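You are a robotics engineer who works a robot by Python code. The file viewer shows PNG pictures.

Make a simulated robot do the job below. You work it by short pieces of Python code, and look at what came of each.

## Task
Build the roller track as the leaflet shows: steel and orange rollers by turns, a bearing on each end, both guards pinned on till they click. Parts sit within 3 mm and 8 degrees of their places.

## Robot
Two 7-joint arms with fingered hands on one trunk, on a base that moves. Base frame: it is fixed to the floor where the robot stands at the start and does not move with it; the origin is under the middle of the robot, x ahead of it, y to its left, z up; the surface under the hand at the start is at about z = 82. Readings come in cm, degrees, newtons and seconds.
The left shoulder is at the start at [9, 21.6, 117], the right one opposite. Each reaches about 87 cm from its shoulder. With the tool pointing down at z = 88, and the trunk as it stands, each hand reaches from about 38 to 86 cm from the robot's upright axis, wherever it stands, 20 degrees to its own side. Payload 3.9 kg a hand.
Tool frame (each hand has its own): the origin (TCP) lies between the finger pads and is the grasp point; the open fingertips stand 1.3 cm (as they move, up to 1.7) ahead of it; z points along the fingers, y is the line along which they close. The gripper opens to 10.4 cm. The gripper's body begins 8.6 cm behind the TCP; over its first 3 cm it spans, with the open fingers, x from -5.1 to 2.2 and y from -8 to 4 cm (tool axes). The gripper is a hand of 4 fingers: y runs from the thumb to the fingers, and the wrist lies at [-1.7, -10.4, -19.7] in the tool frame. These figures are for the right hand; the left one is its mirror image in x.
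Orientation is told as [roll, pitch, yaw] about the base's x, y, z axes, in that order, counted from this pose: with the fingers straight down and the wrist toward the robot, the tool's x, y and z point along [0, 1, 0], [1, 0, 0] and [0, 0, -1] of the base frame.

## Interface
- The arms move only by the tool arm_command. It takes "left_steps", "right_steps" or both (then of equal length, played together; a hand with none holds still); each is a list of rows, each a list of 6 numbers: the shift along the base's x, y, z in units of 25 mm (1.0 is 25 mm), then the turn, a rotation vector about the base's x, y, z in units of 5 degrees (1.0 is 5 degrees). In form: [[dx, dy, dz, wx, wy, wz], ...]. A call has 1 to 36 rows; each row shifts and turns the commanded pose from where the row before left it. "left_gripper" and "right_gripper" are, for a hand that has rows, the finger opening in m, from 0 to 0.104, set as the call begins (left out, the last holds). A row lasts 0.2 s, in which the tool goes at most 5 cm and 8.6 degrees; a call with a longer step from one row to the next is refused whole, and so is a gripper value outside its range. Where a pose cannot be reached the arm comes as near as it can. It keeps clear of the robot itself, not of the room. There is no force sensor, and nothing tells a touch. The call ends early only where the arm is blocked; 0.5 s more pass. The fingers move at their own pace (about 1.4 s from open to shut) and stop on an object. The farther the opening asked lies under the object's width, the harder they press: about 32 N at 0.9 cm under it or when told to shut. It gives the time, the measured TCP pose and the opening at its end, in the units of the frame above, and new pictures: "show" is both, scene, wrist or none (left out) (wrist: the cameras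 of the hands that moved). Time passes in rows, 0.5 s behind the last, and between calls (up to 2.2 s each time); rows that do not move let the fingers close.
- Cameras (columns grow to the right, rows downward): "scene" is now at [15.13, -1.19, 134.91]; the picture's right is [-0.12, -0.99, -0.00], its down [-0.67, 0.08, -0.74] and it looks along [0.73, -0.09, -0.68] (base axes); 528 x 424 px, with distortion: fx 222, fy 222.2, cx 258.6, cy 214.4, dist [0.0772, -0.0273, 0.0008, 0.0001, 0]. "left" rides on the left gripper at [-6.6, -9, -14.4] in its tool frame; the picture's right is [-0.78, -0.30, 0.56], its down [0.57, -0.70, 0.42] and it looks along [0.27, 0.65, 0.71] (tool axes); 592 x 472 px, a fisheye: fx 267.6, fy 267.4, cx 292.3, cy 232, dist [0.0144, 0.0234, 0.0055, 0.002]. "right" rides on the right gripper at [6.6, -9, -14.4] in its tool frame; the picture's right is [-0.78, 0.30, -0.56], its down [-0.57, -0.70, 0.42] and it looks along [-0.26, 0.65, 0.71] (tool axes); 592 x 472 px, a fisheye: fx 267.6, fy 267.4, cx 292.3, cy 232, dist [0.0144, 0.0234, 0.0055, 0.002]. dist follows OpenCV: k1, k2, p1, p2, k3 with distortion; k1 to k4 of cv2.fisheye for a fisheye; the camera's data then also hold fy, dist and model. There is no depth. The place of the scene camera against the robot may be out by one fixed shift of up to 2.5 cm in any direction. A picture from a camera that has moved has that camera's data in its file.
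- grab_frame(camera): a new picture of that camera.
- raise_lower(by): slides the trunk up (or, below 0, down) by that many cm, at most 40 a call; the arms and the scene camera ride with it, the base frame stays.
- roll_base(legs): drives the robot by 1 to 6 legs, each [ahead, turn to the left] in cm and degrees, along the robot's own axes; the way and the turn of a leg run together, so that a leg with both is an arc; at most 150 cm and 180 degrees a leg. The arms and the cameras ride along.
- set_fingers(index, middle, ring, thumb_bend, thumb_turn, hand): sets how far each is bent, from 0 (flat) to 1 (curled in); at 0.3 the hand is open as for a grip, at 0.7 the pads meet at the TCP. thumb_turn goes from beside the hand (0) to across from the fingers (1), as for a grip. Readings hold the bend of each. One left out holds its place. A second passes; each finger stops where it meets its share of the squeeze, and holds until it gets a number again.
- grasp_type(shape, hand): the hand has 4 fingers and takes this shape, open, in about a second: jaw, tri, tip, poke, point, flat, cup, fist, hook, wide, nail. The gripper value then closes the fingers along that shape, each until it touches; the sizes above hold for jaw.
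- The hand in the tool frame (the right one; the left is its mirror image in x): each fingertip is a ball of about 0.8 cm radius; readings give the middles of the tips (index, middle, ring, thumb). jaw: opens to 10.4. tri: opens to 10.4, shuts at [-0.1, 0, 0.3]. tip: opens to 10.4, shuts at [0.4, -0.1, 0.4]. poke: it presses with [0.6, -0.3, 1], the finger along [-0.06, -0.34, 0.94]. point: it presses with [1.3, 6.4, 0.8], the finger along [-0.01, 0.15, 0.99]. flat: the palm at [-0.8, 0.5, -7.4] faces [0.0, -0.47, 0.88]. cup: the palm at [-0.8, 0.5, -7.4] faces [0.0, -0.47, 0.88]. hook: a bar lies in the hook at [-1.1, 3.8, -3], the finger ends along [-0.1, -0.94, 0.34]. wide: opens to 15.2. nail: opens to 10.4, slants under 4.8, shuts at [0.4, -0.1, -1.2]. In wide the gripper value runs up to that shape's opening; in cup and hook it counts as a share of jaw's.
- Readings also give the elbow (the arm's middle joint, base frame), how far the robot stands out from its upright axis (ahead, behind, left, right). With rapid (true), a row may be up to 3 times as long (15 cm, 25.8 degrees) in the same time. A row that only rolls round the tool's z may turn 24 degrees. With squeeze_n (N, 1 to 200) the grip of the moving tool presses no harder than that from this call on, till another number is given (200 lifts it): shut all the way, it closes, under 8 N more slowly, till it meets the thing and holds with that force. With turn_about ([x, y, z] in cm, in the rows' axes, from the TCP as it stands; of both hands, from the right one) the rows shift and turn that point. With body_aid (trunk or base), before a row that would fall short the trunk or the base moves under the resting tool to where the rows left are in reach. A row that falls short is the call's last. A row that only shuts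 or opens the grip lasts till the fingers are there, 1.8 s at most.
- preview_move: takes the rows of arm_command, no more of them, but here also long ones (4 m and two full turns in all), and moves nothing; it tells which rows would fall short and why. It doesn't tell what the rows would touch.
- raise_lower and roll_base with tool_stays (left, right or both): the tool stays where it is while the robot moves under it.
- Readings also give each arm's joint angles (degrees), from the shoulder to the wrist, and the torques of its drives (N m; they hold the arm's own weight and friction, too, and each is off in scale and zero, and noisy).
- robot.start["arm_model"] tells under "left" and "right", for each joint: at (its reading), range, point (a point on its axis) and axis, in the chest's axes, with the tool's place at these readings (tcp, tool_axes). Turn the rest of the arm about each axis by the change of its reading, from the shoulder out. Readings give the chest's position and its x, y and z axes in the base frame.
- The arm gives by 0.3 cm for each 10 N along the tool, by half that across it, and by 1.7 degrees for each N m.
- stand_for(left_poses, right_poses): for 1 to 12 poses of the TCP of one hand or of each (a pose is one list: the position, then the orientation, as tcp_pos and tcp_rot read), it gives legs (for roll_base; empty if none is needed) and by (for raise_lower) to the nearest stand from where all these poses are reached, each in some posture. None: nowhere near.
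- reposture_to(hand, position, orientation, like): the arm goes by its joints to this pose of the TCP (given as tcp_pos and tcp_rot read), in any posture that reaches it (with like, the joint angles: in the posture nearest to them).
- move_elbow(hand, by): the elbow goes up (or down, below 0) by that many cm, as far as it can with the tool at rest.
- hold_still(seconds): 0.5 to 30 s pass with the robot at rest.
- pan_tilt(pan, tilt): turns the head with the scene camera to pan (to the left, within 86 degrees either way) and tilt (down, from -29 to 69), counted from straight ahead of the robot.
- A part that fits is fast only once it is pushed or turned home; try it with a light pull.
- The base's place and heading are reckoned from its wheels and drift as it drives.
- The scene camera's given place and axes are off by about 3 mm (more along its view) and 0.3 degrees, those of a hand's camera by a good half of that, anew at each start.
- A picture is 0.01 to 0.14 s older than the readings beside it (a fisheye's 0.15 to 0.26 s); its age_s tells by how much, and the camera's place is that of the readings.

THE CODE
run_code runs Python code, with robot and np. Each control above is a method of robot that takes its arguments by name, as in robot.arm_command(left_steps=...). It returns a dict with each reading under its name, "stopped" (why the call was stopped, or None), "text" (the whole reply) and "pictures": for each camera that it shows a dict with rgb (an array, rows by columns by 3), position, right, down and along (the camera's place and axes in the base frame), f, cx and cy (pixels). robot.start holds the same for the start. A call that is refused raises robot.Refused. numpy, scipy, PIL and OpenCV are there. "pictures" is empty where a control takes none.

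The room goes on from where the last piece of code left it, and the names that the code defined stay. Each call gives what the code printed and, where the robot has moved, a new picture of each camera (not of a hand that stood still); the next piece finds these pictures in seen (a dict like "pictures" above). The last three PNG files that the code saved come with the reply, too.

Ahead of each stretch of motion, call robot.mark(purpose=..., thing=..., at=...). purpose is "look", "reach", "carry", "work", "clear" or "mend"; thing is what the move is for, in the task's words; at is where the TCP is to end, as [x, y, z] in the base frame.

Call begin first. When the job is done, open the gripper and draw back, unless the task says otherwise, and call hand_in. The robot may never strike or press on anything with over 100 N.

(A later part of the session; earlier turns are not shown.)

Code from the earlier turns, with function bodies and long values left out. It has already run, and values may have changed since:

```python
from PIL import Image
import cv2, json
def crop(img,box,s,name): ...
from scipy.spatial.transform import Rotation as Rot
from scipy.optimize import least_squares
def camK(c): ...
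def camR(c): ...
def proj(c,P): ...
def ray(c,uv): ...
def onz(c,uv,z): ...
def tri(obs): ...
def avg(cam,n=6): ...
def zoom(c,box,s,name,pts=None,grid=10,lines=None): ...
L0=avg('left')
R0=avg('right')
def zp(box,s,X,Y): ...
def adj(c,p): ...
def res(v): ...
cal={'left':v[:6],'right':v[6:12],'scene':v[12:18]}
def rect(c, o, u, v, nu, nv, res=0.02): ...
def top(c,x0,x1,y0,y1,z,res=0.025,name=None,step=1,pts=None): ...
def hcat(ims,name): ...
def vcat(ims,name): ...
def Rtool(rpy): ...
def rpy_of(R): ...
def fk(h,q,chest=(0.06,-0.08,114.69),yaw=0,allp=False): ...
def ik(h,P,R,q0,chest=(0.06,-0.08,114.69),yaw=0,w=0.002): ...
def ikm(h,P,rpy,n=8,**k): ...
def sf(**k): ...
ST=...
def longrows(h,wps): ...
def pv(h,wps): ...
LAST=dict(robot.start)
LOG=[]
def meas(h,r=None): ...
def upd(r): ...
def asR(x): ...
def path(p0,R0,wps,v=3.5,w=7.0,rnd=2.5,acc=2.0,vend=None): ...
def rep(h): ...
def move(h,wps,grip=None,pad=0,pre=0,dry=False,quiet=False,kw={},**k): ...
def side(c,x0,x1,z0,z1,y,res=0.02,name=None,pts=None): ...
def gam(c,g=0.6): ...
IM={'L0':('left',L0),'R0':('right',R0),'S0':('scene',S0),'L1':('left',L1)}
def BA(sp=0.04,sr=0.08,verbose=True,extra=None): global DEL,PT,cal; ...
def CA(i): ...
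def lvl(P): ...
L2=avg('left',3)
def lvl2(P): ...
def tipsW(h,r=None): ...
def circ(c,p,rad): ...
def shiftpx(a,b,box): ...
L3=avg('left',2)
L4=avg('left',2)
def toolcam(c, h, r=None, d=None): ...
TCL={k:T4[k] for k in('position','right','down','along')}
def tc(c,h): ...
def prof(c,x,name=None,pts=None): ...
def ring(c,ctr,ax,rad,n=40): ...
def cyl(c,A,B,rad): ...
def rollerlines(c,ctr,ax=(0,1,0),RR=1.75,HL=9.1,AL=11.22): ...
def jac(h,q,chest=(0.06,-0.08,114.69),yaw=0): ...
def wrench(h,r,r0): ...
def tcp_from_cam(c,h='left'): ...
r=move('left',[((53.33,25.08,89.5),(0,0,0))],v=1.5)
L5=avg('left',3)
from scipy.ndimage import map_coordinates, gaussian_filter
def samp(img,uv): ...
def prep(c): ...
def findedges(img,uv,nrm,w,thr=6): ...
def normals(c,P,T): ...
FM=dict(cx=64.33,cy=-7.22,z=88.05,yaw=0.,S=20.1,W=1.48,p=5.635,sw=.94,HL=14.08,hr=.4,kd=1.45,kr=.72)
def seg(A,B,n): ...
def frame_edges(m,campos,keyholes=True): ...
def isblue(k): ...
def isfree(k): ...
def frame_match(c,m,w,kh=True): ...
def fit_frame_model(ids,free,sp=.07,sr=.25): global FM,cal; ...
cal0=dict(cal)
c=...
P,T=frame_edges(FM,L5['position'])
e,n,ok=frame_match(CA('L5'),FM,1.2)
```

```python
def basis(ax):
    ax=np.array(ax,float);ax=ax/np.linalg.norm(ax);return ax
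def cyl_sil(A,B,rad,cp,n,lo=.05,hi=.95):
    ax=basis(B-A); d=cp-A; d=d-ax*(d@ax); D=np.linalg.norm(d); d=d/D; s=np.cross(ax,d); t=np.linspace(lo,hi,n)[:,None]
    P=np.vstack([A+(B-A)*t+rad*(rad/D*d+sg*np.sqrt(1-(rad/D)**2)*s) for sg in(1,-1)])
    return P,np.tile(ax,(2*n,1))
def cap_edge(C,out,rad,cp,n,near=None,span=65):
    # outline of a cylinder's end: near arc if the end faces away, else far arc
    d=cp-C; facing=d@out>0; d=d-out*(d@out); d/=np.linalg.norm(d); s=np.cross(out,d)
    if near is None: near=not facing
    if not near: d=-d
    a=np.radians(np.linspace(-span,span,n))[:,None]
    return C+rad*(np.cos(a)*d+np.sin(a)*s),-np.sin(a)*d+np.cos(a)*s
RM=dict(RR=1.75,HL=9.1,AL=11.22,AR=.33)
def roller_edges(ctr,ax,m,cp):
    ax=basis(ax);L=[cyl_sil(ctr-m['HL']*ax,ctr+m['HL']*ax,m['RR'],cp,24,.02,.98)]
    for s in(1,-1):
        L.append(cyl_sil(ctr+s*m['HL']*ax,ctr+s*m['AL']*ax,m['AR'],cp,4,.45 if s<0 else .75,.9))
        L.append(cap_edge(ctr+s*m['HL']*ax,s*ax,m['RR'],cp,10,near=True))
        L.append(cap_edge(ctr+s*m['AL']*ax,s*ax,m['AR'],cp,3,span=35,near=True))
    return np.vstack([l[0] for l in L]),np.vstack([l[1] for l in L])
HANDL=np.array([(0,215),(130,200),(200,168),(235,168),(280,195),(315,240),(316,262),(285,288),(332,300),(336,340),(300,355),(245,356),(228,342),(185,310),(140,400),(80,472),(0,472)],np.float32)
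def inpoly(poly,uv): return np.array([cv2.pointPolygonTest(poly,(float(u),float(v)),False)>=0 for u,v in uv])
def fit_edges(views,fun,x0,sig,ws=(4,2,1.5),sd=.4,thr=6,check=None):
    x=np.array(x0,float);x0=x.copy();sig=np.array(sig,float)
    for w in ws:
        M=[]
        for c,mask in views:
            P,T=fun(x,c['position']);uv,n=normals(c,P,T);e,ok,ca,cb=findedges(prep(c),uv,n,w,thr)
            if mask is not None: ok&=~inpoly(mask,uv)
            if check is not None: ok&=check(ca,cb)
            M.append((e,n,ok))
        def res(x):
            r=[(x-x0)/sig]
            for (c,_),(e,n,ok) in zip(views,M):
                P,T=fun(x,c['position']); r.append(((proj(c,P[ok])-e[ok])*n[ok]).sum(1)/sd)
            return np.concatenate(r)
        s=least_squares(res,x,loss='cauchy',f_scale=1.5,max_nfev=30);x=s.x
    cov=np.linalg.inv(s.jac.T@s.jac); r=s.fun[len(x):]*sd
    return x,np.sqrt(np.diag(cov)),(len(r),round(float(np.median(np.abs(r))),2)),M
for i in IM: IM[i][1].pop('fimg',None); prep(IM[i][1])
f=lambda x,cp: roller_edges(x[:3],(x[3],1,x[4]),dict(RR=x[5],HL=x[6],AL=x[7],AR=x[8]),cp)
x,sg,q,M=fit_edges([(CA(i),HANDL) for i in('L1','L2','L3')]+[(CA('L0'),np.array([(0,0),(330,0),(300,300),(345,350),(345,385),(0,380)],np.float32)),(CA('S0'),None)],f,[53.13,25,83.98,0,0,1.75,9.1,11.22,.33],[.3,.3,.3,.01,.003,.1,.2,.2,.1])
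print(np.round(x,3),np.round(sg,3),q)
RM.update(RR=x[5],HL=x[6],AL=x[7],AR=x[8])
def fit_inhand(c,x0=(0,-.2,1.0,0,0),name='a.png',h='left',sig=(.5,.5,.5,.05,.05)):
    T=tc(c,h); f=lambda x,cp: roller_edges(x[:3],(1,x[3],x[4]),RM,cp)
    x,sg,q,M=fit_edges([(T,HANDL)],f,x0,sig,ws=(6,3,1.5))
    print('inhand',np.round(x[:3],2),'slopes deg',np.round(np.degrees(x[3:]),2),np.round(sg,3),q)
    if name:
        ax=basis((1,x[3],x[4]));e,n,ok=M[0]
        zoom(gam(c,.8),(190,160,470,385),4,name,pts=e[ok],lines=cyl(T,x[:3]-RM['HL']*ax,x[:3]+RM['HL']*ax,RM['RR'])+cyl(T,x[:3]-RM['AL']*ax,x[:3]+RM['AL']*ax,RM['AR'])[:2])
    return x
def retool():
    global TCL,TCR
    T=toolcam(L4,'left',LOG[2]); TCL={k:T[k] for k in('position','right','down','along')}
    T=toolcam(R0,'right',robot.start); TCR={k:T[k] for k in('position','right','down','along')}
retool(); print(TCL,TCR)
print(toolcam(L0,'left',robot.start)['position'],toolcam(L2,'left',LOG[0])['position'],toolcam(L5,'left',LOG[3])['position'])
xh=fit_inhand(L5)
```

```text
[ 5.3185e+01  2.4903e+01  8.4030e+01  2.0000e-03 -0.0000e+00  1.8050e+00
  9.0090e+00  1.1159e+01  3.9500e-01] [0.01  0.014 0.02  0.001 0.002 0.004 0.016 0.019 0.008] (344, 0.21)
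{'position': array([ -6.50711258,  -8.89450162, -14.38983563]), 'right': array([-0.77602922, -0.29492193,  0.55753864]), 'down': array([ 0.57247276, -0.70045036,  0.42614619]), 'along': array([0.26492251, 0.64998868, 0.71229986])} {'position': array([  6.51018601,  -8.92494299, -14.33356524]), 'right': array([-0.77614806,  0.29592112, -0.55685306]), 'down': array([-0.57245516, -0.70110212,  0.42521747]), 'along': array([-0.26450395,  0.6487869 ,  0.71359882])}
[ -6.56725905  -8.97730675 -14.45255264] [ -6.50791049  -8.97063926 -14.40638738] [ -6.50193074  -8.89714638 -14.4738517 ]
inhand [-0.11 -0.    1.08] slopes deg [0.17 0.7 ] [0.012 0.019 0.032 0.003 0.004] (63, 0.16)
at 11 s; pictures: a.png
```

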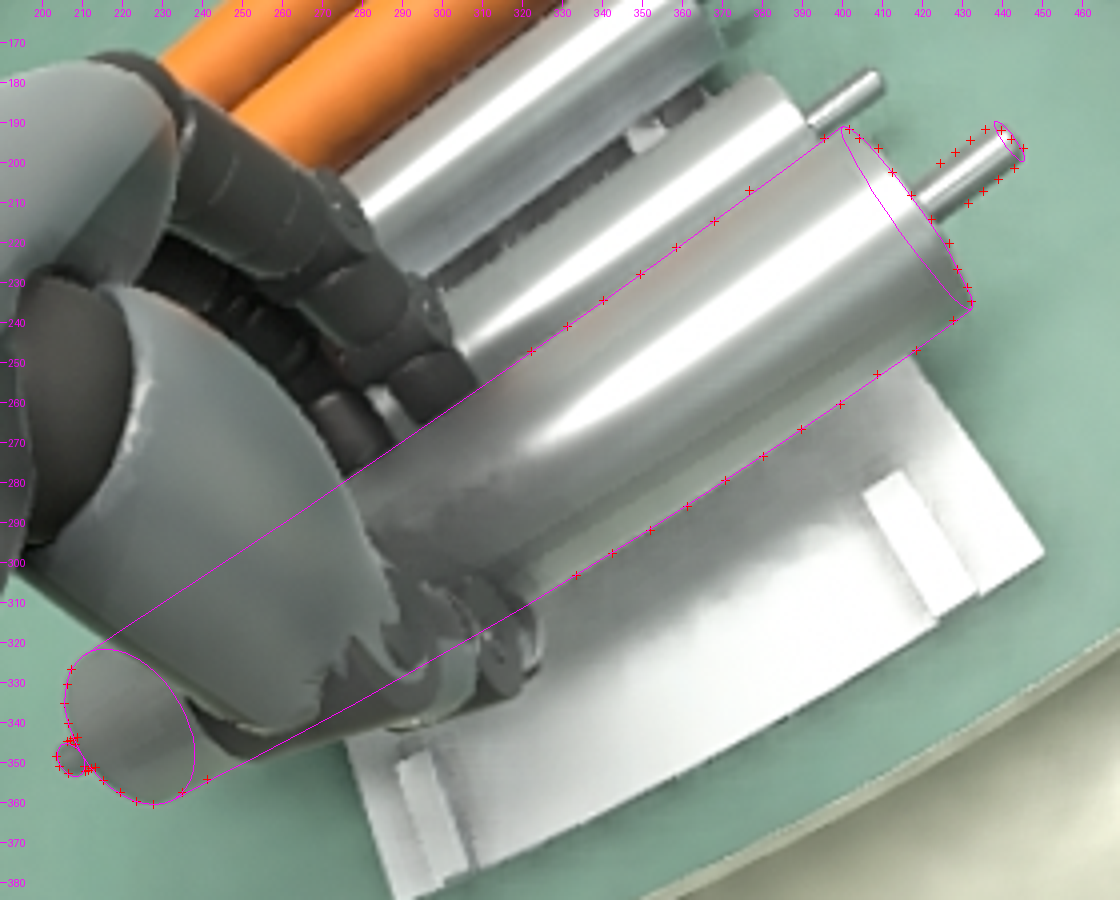

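```python
TCL['position']=np.mean([toolcam(c,'left',r)['position'] for c,r in((L0,robot.start),(L2,LOG[0]),(L5,LOG[3]),(L4,LOG[2]))],0)
RM.update(RR=1.8,HL=9.0,AL=11.16,AR=.4)
def Fw(x,y,z):
    a=np.radians(FM['yaw']); return np.array([FM['cx']+x*np.cos(a)-y*np.sin(a),FM['cy']+x*np.sin(a)+y*np.cos(a),FM['z']+z])
def Fdir(v): return Rot.from_euler('z',FM['yaw'],degrees=True).apply(v)
def minrot(a,b):
    a=basis(a);b=basis(b);v=np.cross(a,b);s=np.linalg.norm(v)
    return np.eye(3) if s<1e-9 else Rot.from_rotvec(v/s*np.arctan2(s,a@b)).as_matrix()
def pose_for(pt_t,ax_t,P,axW,rpy):
    R=asR(rpy); R=minrot(R@basis(ax_t),axW)@R
    return np.array(P)-R@np.array(pt_t),R
def locate(c,h,sp=.12,sr=.35,ws=(4,2,1.3),show=None,kh=True,d0=None):
    prep(c); d=np.zeros(6) if d0 is None else d0.copy()
    for w in ws:
        e,n,ok=frame_match(adj(c,cal[h]+d),FM,w,kh); P,T=frame_edges(FM,c['position'],kh)
        f=lambda d: np.r_[((proj(adj(c,cal[h]+d),P[ok])-e[ok])*n[ok]).sum(1)/.4,d[:3]/sp,d[3:]/sr]
        s=least_squares(f,d,loss='cauchy',f_scale=1.5,max_nfev=30); d=s.x
    a=adj(c,cal[h]+d); print('locate',h,'n',ok.sum(),'med',round(float(np.median(np.abs(s.fun[:-6]))*.4),2),'d',np.round(d,2))
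    if show: zoom(gam(c,.8),(0,0,c['rgb'].shape[1],c['rgb'].shape[0]),2.4,show,pts=proj(a,P[ok]),grid=50)
    return a
def toolpose(a,h):
    T=TCL if h=='left' else TCR; Rt=np.array([T['right'],T['down'],T['along']]); R=Rot.from_matrix(camR(a).T@Rt).as_matrix()
    return a['position']-R@T['position'],R
def cmd_for(h,true_now,goal):
    # command that moves the true pose to the goal
    (p,R),(pg,Rg)=true_now,goal; pc,Rc=ST[h]
    return pc+(pg-p),Rg@R.T@Rc
xh=fit_inhand(L5,name=None)
def rollerpose(xh,j,dz,pitch,dx=0): return pose_for(xh[:3],(1,xh[3],xh[4]),Fw((j-2)*FM['p']+dx,0,dz),Fdir([0,1,0]),(0,pitch,0))
g=rollerpose(xh,4,2.6,-15); g2=rollerpose(xh,4,6,-15)
wps=[((54,24.5,95.5),(0,-2,0)),(g2[0]+[-1,2,0],g2[1]),(g[0],g[1],1.5)]
move('left',wps,dry=True)
r=move('left',wps,v=3.2)
L6=avg('left',3); A6=locate(L6,'left',show='b.png'); xh=fit_inhand(L6,xh)
tp=toolpose(A6,'left'); print(np.round(tp[0],2),np.round(rpy_of(tp[1]),2),'goal',np.round(g[0],2),np.round(rpy_of(g[1]),2))
```

```text
inhand [-0.12 -0.07  1.  ] slopes deg [0.3  0.93] [0.012 0.016 0.027 0.002 0.004] (63, 0.16)
17 rows every row is in reach
left fingertips at the last pose, as now bent (base frame): [[77.4, -8.0, 91.8], [77.4, -6.0, 91.9], [73.2, -4.2, 97.7], [73.0, -7.1, 90.7]]
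left t 15.2 tcp [75.47 -7.22 91.73] [0.9, -15.0, 0.4] err [ 0.06 -0.08  0.07] [0.05 0.   0.21] w 2.68 stopped None
locate left n 93 med 0.15 d [-0.03 -0.09  0.02  0.15 -0.22 -0.02]
inhand [-0.14 -0.05  1.19] slopes deg [-0.87 -1.64] [0.015 0.016 0.028 0.003 0.004] (63, 0.2)
[75.54 -7.16 91.57] [  1.05 -14.71   0.34] goal [75.41 -7.14 91.66] [  0.85 -15.     0.21]
at 15 s; pictures: scene, left, b.png, a.png
```

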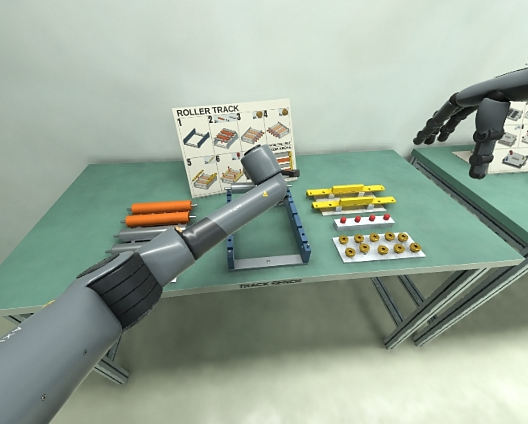

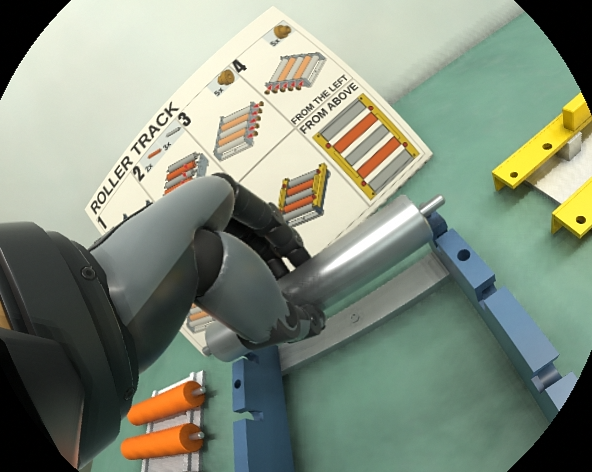

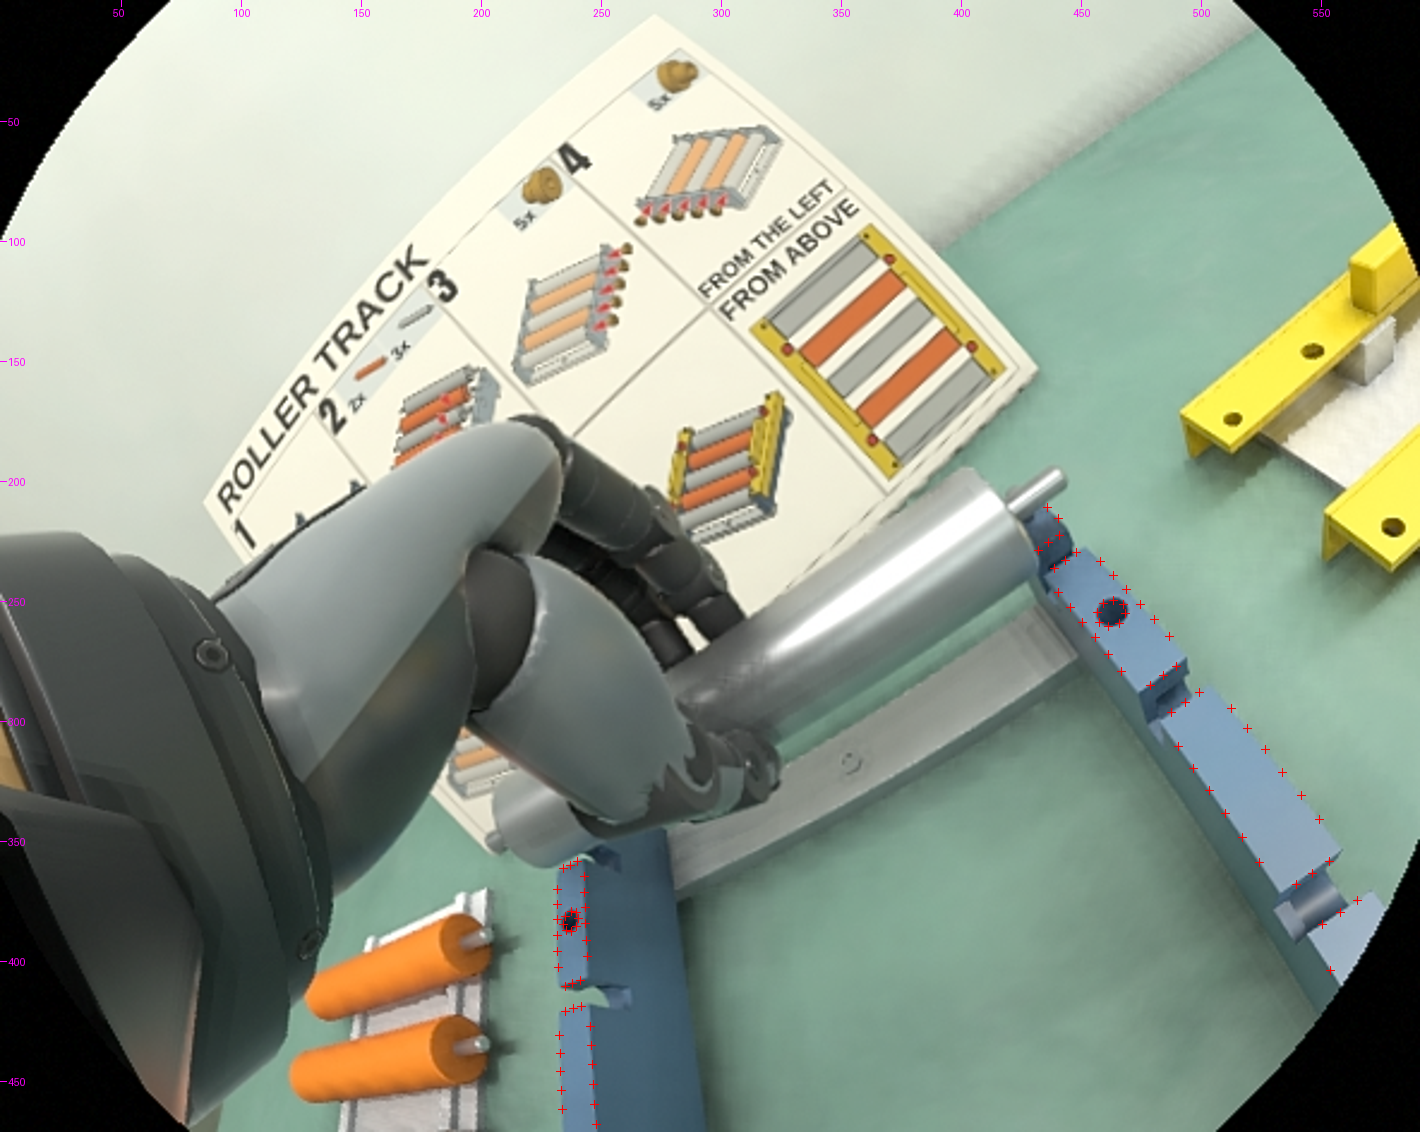

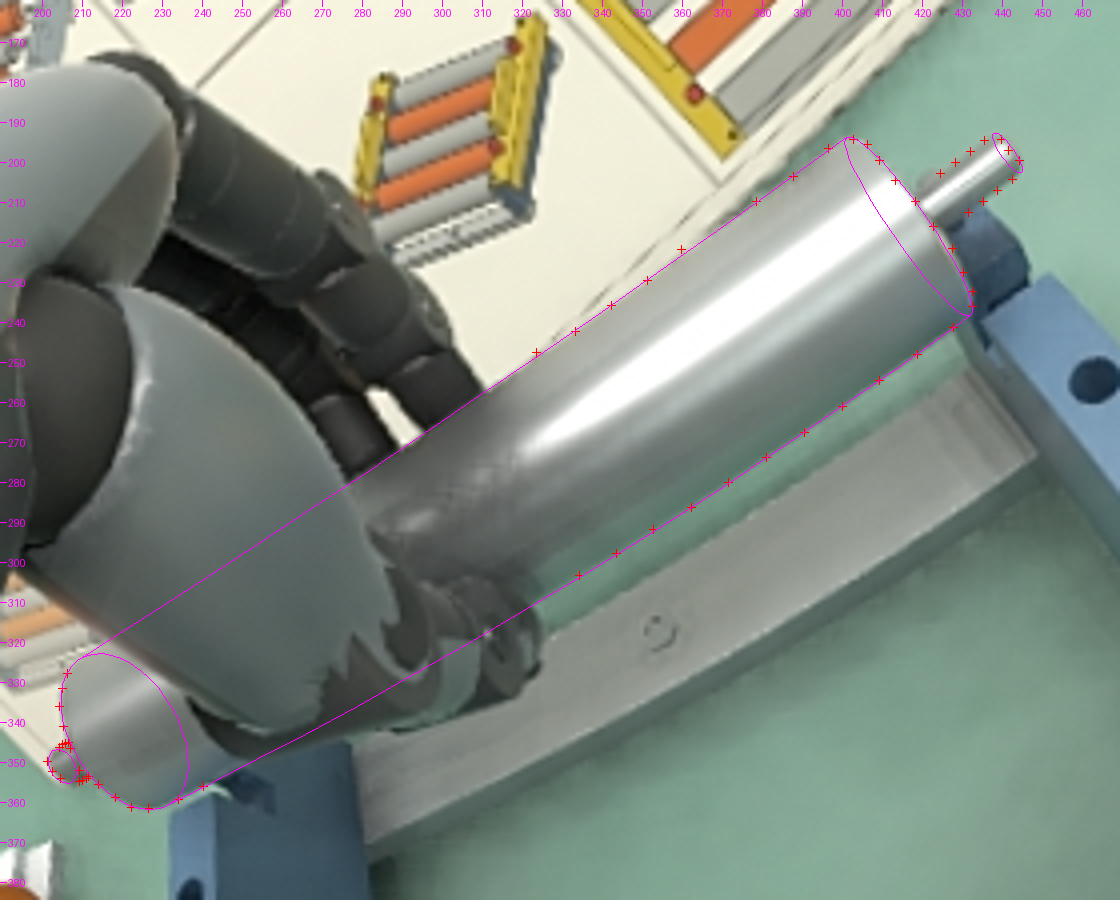

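```python
Rn=avg('right',6); Sn=avg('scene',6)
AR_=locate(Rn,'right',ws=(2,1.3)); AS_=locate(Sn,'scene',sp=.1,sr=.15,ws=(2,1.3))
tp=toolpose(A6,'left')
def rw(tp,xh): return tp[0]+tp[1]@xh[:3],basis(tp[1]@np.array([1,xh[3],xh[4]]))
ctr,ax=rw(tp,xh); print(ctr,ax)
def rl(c,ctr,ax): return cyl(c,ctr-RM['HL']*ax,ctr+RM['HL']*ax,RM['RR'])+cyl(c,ctr-RM['AL']*ax,ctr+RM['AL']*ax,RM['AR'])[:2]
zoom(gam(Rn,.8),(90,50,220,180),8,'a.png',lines=rl(AR_,ctr,ax))
zoom(gam(Sn,.8),(210,165,310,215),10,'b.png',lines=rl(AS_,ctr,ax))
im=Image.fromarray(L6['rgb']).crop((200,10,320,130)).resize((1080,1080),Image.LANCZOS); im.save('c.png')
```

```text
locate right n 161 med 0.23 d [ 0.    0.05  0.15 -0.1   0.17 -0.19]
locate scene n 154 med 0.17 d [ 0.02  0.01  0.03  0.05 -0.01  0.09]
[75.79717052 -7.27934189 90.39991104] [-0.03256268  0.99860092  0.04166376]
at 15 s; pictures: a.png, b.png, c.png
```

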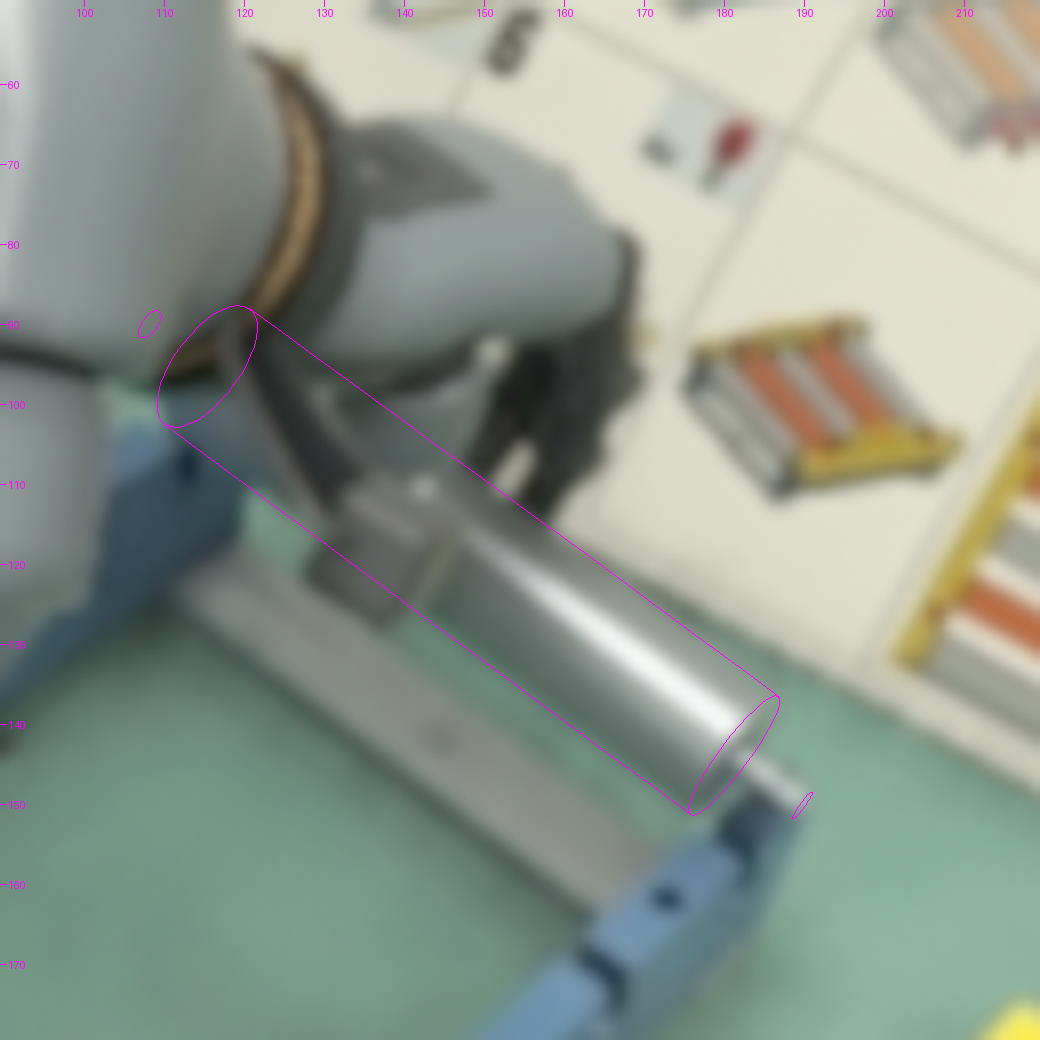

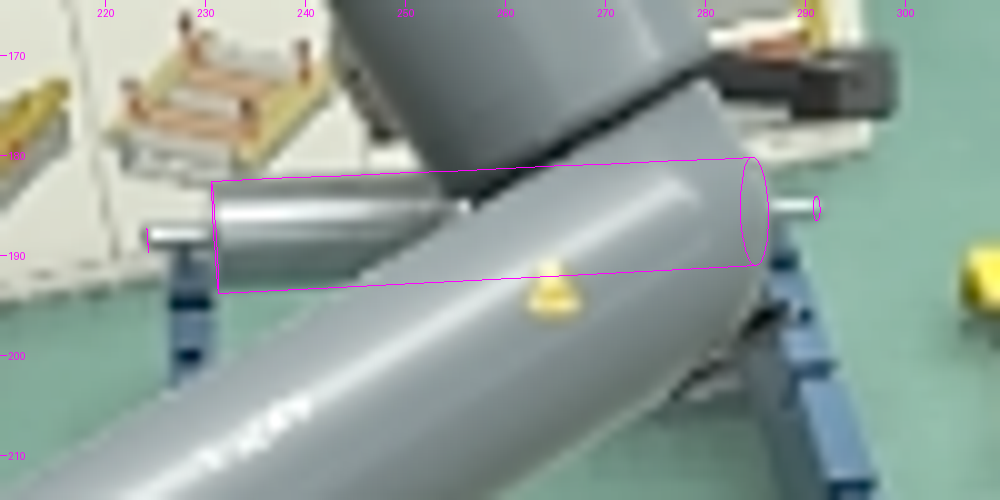

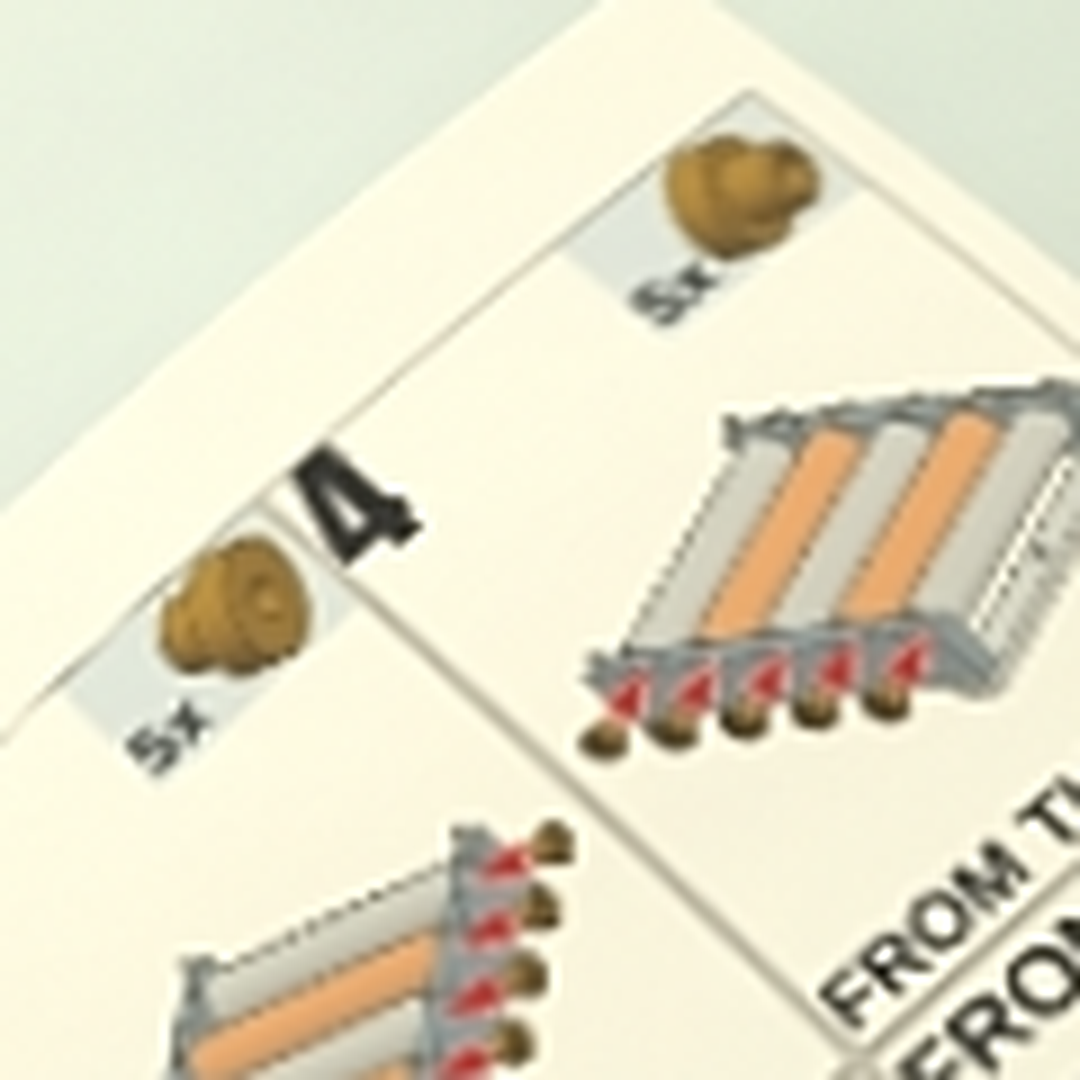

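```python
def prep(c):
    if 'fimg' not in c:
        lin=(c['rgb'].astype(np.float32)/255)**2.0
        c['fimg']=gaussian_filter(c['rgb'].astype(np.float32),(.5,.5,0)); c['lin']=gaussian_filter(lin,(.5,.5,0))
    return c['fimg']
mR=np.array([(0,0),(160,0),(160,118),(143,130),(0,200)],np.float32)
mS=np.array([(253,150),(287,150),(287,230),(230,230),(244,193),(253,187)],np.float32)
f=lambda x,cp: roller_edges(x[:3],(x[3],1,x[4]),RM,cp)
c0,a0=rw(tp,np.r_[xh[:3],0,0]); print('prior',np.round(c0,2),np.round(np.degrees(a0[[0,2]]),2))
for views in ([(A6,HANDL)],[(A6,HANDL),(AR_,mR),(AS_,mS)],[(AR_,mR),(AS_,mS)]):
  for ss in(.05,.004):
    x,sg,q,M=fit_edges(views,f,np.r_[c0,a0[0],a0[2]],[.3,.3,.3,ss,ss],ws=(3,2,1.5),sd=.5)
    print(len(views),ss,np.round(x[:3],2),np.round(np.degrees(x[3:]),2),np.round(sg,3),q)
print('slot',Fw(2*FM['p'],0,0))
```

```text
prior [75.8  -7.28 90.4 ] [-0.61  1.02]
1 0.05 [75.8  -7.28 90.4 ] [-1.88  2.38] [0.026 0.017 0.028 0.004 0.004] (61, 0.19)
1 0.004 [75.78 -7.27 90.42] [-1.7   2.21] [0.027 0.017 0.029 0.004 0.004] (63, 0.19)
3 0.05 [75.82 -7.3  90.39] [-2.08  2.6 ] [0.021 0.014 0.022 0.003 0.003] (145, 0.24)
3 0.004 [75.81 -7.3  90.4 ] [-1.99  2.5 ] [0.022 0.014 0.023 0.003 0.003] (144, 0.25)
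2 0.05 [75.84 -7.23 90.38] [-3.22  3.66] [0.15  0.055 0.126 0.019 0.015] (84, 0.31)
2 0.004 [75.99 -7.4  90.29] [-0.56  1.24] [0.12  0.047 0.113 0.004 0.005] (83, 0.29)
slot [75.59960348 -7.2505372  88.0747148 ]
at 15 s; pictures: none, as the robot has not moved
```

```python
def cr(c,box,s): return Image.fromarray(c['rgb']).crop(box).resize((int((box[2]-box[0])*s),int((box[3]-box[1])*s)),Image.BICUBIC)
L6b=avg('left',4)
hcat([cr(c,(385,180,455,250),8) for c in(L4,L5,L6b)],'a.png')
hcat([cr(c,(195,310,255,370),9) for c in(L4,L5,L6b)],'b.png')
for c in(L4,L5,L6,L6b): fit_inhand(c,name=None)
print(LAST['left_fingertips'],LOG[3]['left_fingertips'])
```

```text
inhand [-0.13 -0.13  0.98] slopes deg [0.28 0.57] [0.013 0.017 0.03  0.002 0.004] (58, 0.18)
inhand [-0.12 -0.07  1.  ] slopes deg [0.3  0.93] [0.012 0.016 0.027 0.002 0.004] (63, 0.16)
inhand [-0.14 -0.05  1.19] slopes deg [-0.84 -1.6 ] [0.014 0.016 0.029 0.003 0.004] (61, 0.17)
inhand [-0.14 -0.05  1.18] slopes deg [-0.83 -1.57] [0.014 0.016 0.029 0.003 0.004] (61, 0.18)
[[-0.83, 1.92, 0.45], [1.07, 1.86, 0.31], [3.04, -0.49, -6.34], [0.03, -2.56, 0.24]] [[-0.89, 1.99, 0.38], [1.14, 2.01, 0.27], [3.01, -0.6, -6.34], [0.03, -2.56, 0.24]]
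at 15 s; pictures: a.png, b.png
```

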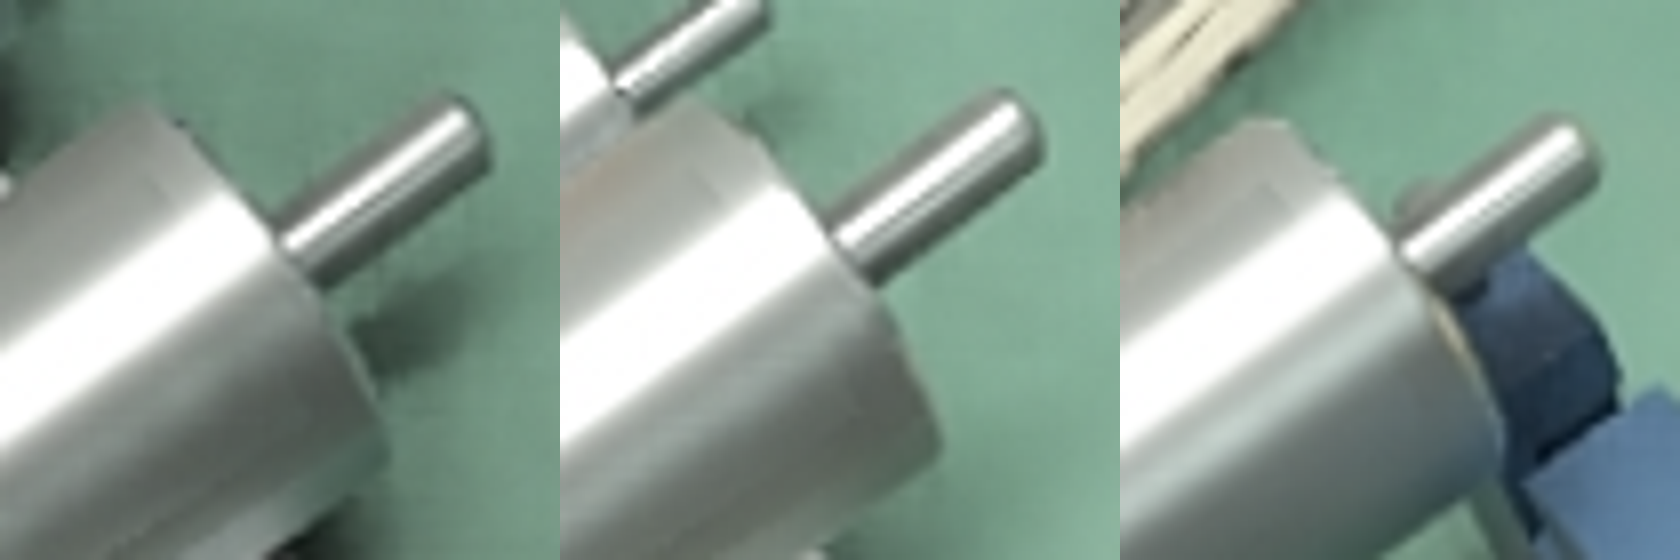

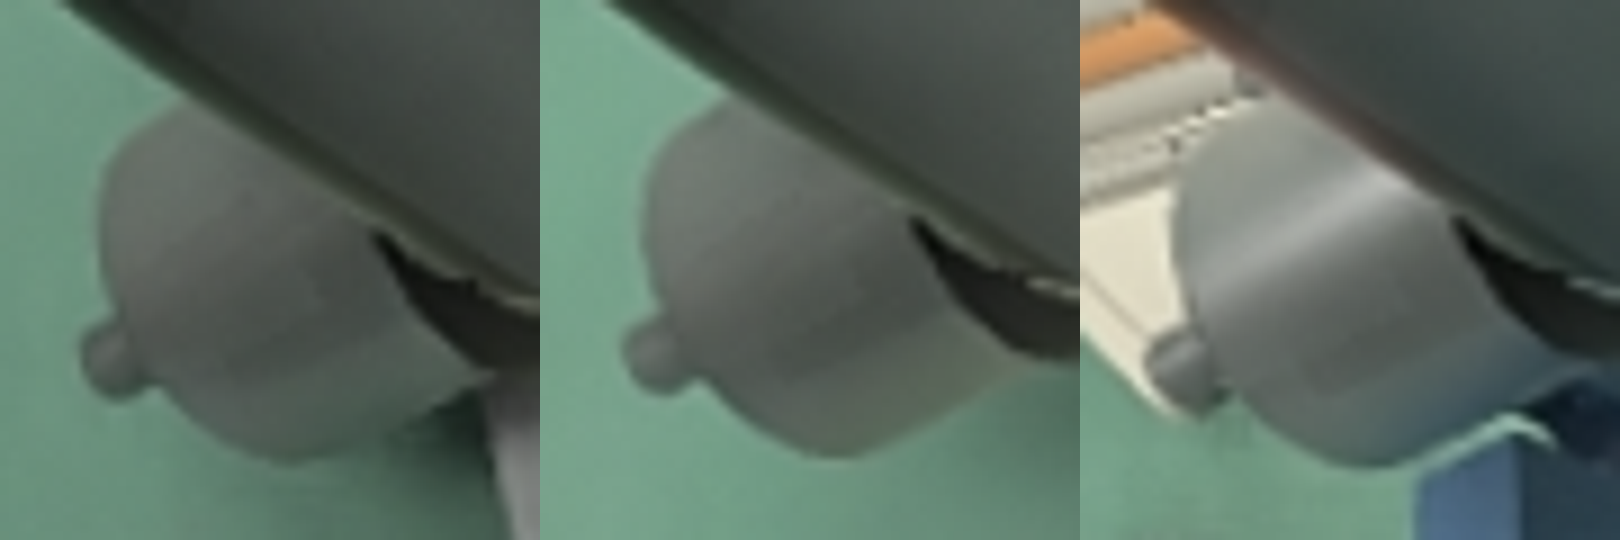

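```python
def roller_state(name=None,others=False):
    global xh,tp,Lc,Ac
    Lc=avg('left',2); Ac=locate(Lc,'left'); xh=fit_inhand(Lc,xh,name=name); tp=toolpose(Ac,'left')
    ctr,ax=rw(tp,xh); Ri=Rot.from_euler('z',-FM['yaw'],degrees=True)
    rel=Ri.apply(ctr-Fw(0,0,0)); a=Ri.apply(ax)
    j=int(round(rel[0]/FM['p']))+2; rel[0]-=(j-2)*FM['p']
    print('slot',j,'centre',np.round(rel,2),'left end',np.round((rel+10*a)[[0,2]],2),'right end',np.round((rel-10*a)[[0,2]],2))
    return rel,a
g=cmd_for('left',tp,rollerpose(xh,4,2.1,-15)); g2=cmd_for('left',tp,rollerpose(xh,4,0.7,-15))
r=move('left',[g,g2],v=.8,w=3,pad=1,rnd=.4)
rel,a=roller_state('a.png')
```

```text
left t 17.5 tcp [75.37 -7.07 89.96] [-1.7, -15.4, -1.0] err [ 0.16 -0.01 -0.06] [-0.08 -0.09  0.1 ] w 2.68 stopped None
locate left n 83 med 0.15 d [ 0.05 -0.11  0.13  0.06 -0.22  0.01]
inhand [-0.16 -0.04  1.2 ] slopes deg [-1.03 -2.19] [0.017 0.016 0.03  0.003 0.005] (57, 0.19)
slot 4 centre [ 0.05 -0.12  0.64] left end [0.03 0.66] right end [0.07 0.61]
at 18 s; pictures: scene, left, a.png
```

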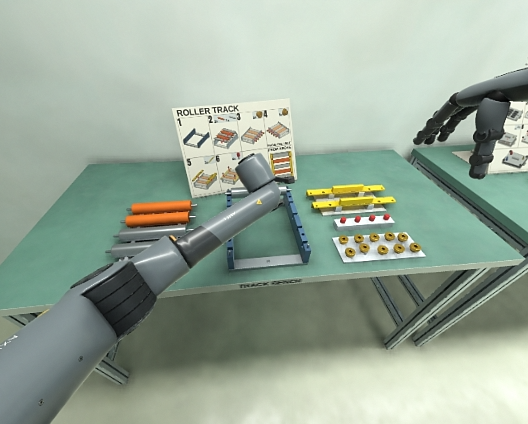

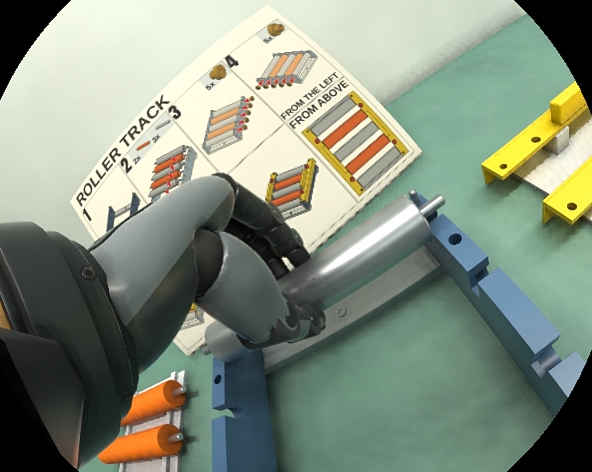

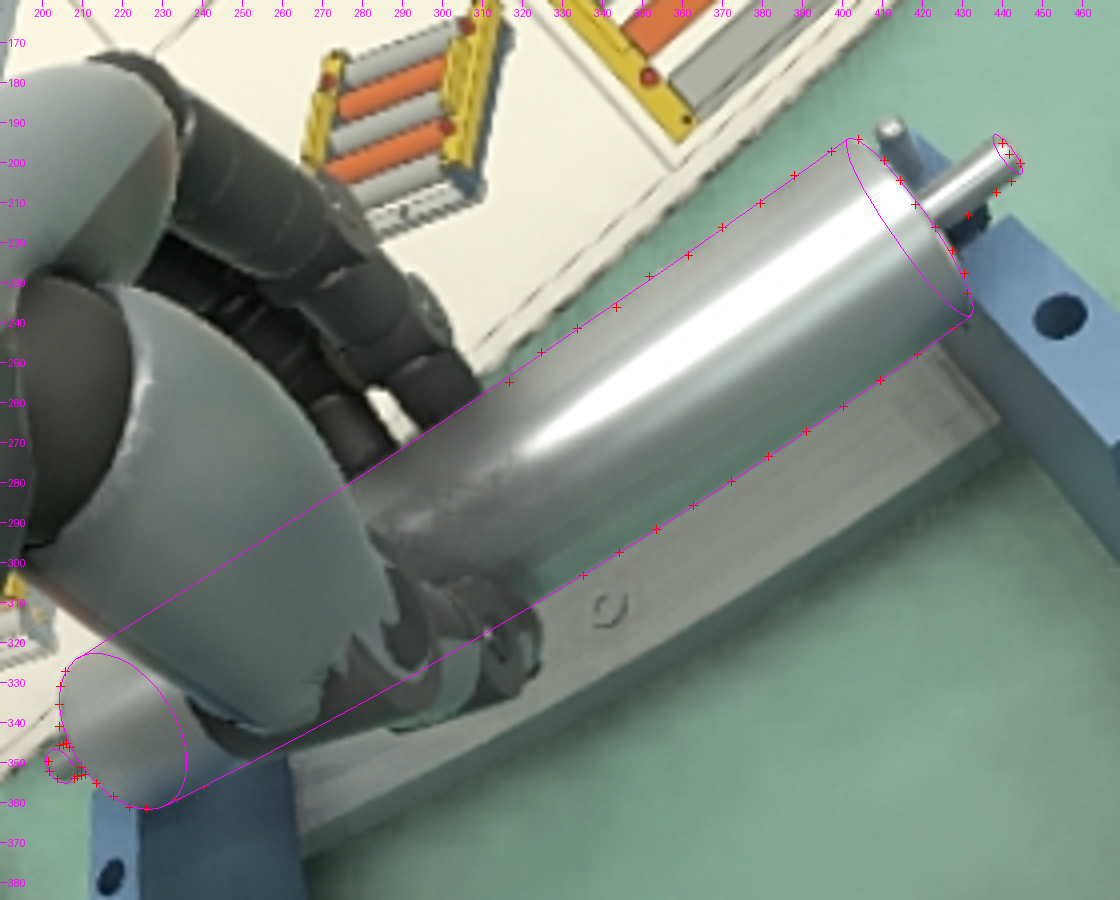

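```python
p,R=ST['left']
r=move('left',[(p+[-.04,.1,-2.15],R)],v=.7,pad=1)
rel,a=roller_state('a.png')
```

```text
left t 19.0 tcp [75.19 -6.89 87.88] [-1.7, -15.4, -1.0] err [0.02 0.07 0.01] [-0.08 -0.09  0.1 ] w 2.68 stopped None
locate left n 101 med 0.12 d [ 0.08 -0.15  0.    0.15 -0.05  0.04]
inhand [-0.14 -0.04  1.18] slopes deg [-0.79 -1.9 ] [0.013 0.019 0.032 0.003 0.006] (46, 0.2)
slot 4 centre [-0.06  0.12 -1.3 ] left end [-0.04 -1.3 ] right end [-0.07 -1.31]
at 19 s; pictures: scene, left, a.png
```

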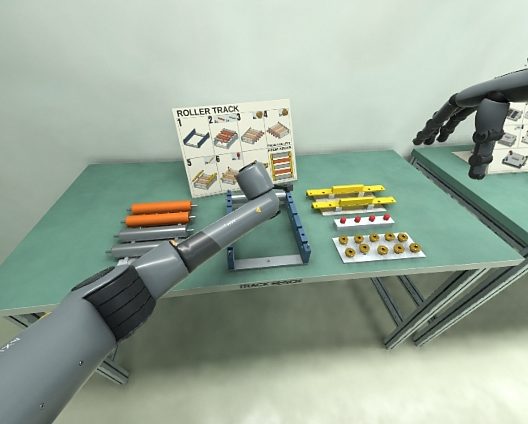

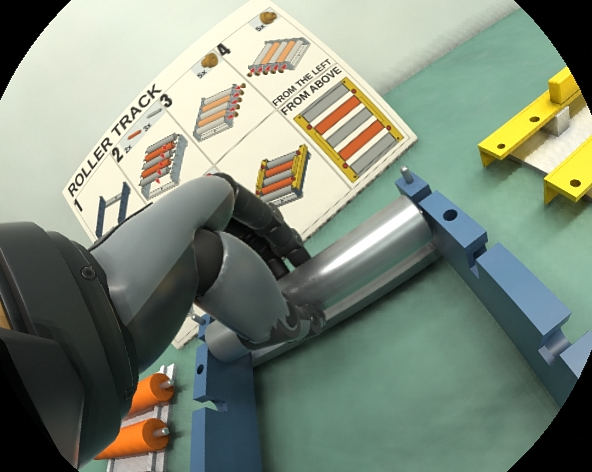

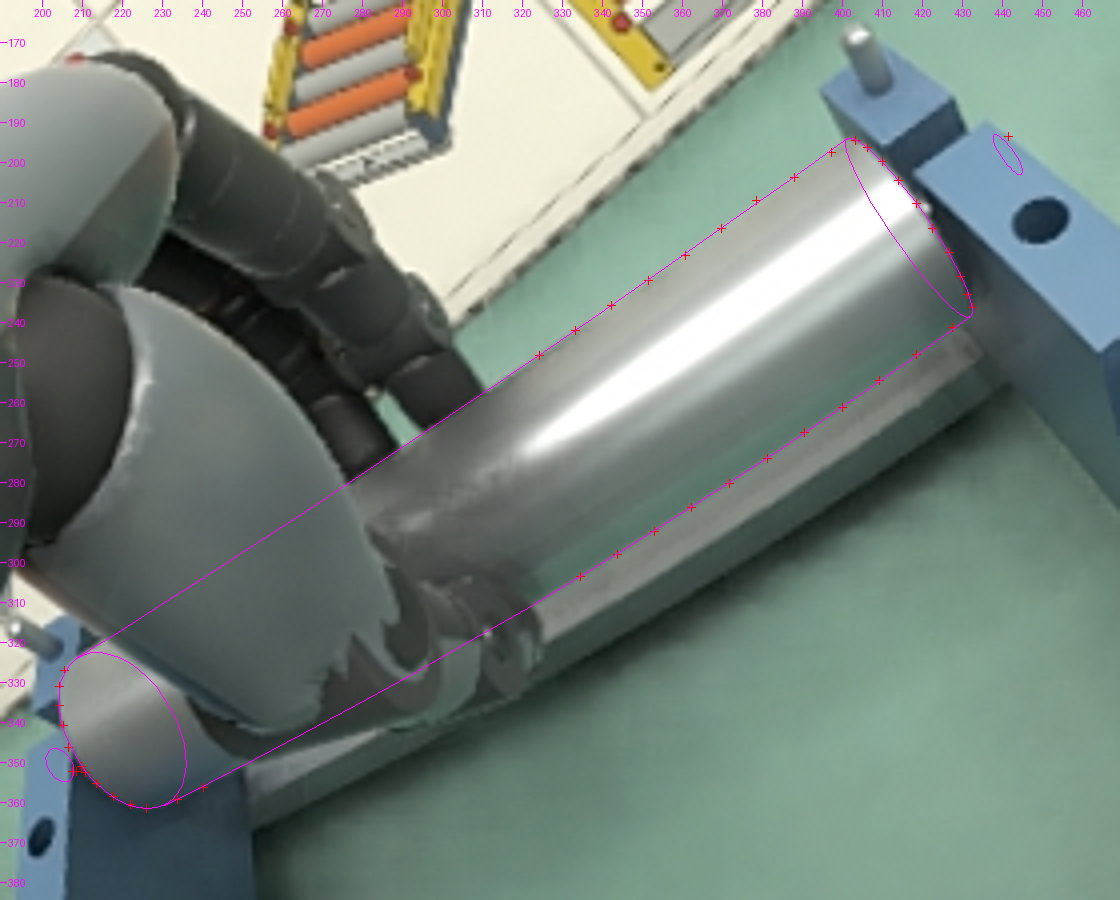

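```python
RACK={}
for j in range(1,5):
    f=lambda x,cp: roller_edges(np.r_[x[:2],84.03],(x[2],1,0),RM,cp)
    x,sg,q,M=fit_edges([(CA(i),HANDL) for i in('L1','L2')]+[(CA('S0'),None)],f,[53.18+5.82*j,24.9,0],[.3,.3,.01],ws=(2,1.5))
    RACK[j]=np.r_[x[:2],84.03]; print(j,np.round(x,3),q)
p,R=ST['left']
move('left',[(p+[.03,-.1,-.27],R)],v=.5)
robot.mark(purpose='clear',thing='steel roller',at=list(np.round(p+[0,0,6],1)))
move('left',[],grip=4.7,pad=2)
def pickpose(j,pitch,dz=0,depth=.3):
    R=Rtool((0,pitch,0)); return RACK[j]-R@np.array([0.05,-.17,depth])+[0,0,dz],R
p,R=ST['left']; g=pickpose(4,10,4.5)
robot.mark(purpose='reach',thing='orange roller',at=list(np.round(pickpose(4,10)[0],1)))
wps=[(p+[0,0,6.5],R,2),((g[0][0],20,94),(0,8,0)),(g[0],g[1],2)]
move('left',wps,dry=True)
r=move('left',wps); print(r['left_fingertips'])
Lc=avg('left',2); Ac=locate(Lc,'left',show='b.png')
```

```text
1 [5.9017e+01 2.4882e+01 3.0000e-03] (180, 0.21)
2 [6.4841e+01 2.4876e+01 1.0000e-03] (174, 0.2)
3 [ 7.0631e+01  2.4823e+01 -1.0000e-03] (181, 0.41)
4 [7.6525e+01 2.4838e+01 2.0000e-03] (171, 0.23)
left t 19.9 tcp [75.17 -7.11 87.66] [-1.8, -15.5, -1.1] err [-0.03 -0.05  0.06] [-0.18 -0.19 -0.03] w 2.68 stopped None
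left t 21.4 tcp [75.29 -7.   87.58] [-1.6, -15.5, -1.0] err [ 0.09  0.06 -0.02] [ 0.01 -0.19  0.13] w 4.73 stopped None
16 rows every row is in reach
left fingertips at the last pose, as now bent (base frame): [[79.7, 23.8, 87.9], [79.8, 25.9, 88.0], [77.0, 27.8, 94.3], [73.5, 24.8, 89.1]]
left t 25.2 tcp [76.74 24.93 88.8 ] [0.0, 9.6, -0.1] err [-0.    0.14  0.  ] [-0.  -0.4 -0.1] w 4.73 stopped None
[[-1.01, 3.07, 0.39], [1.14, 3.11, 0.3], [3.01, -0.75, -5.35], [-0.01, -3.33, 0.27]]
locate left n 19 med 0.11 d [-0.07  0.01  0.01  0.07  0.13  0.11]
at 25 s; pictures: scene, left, b.png
```

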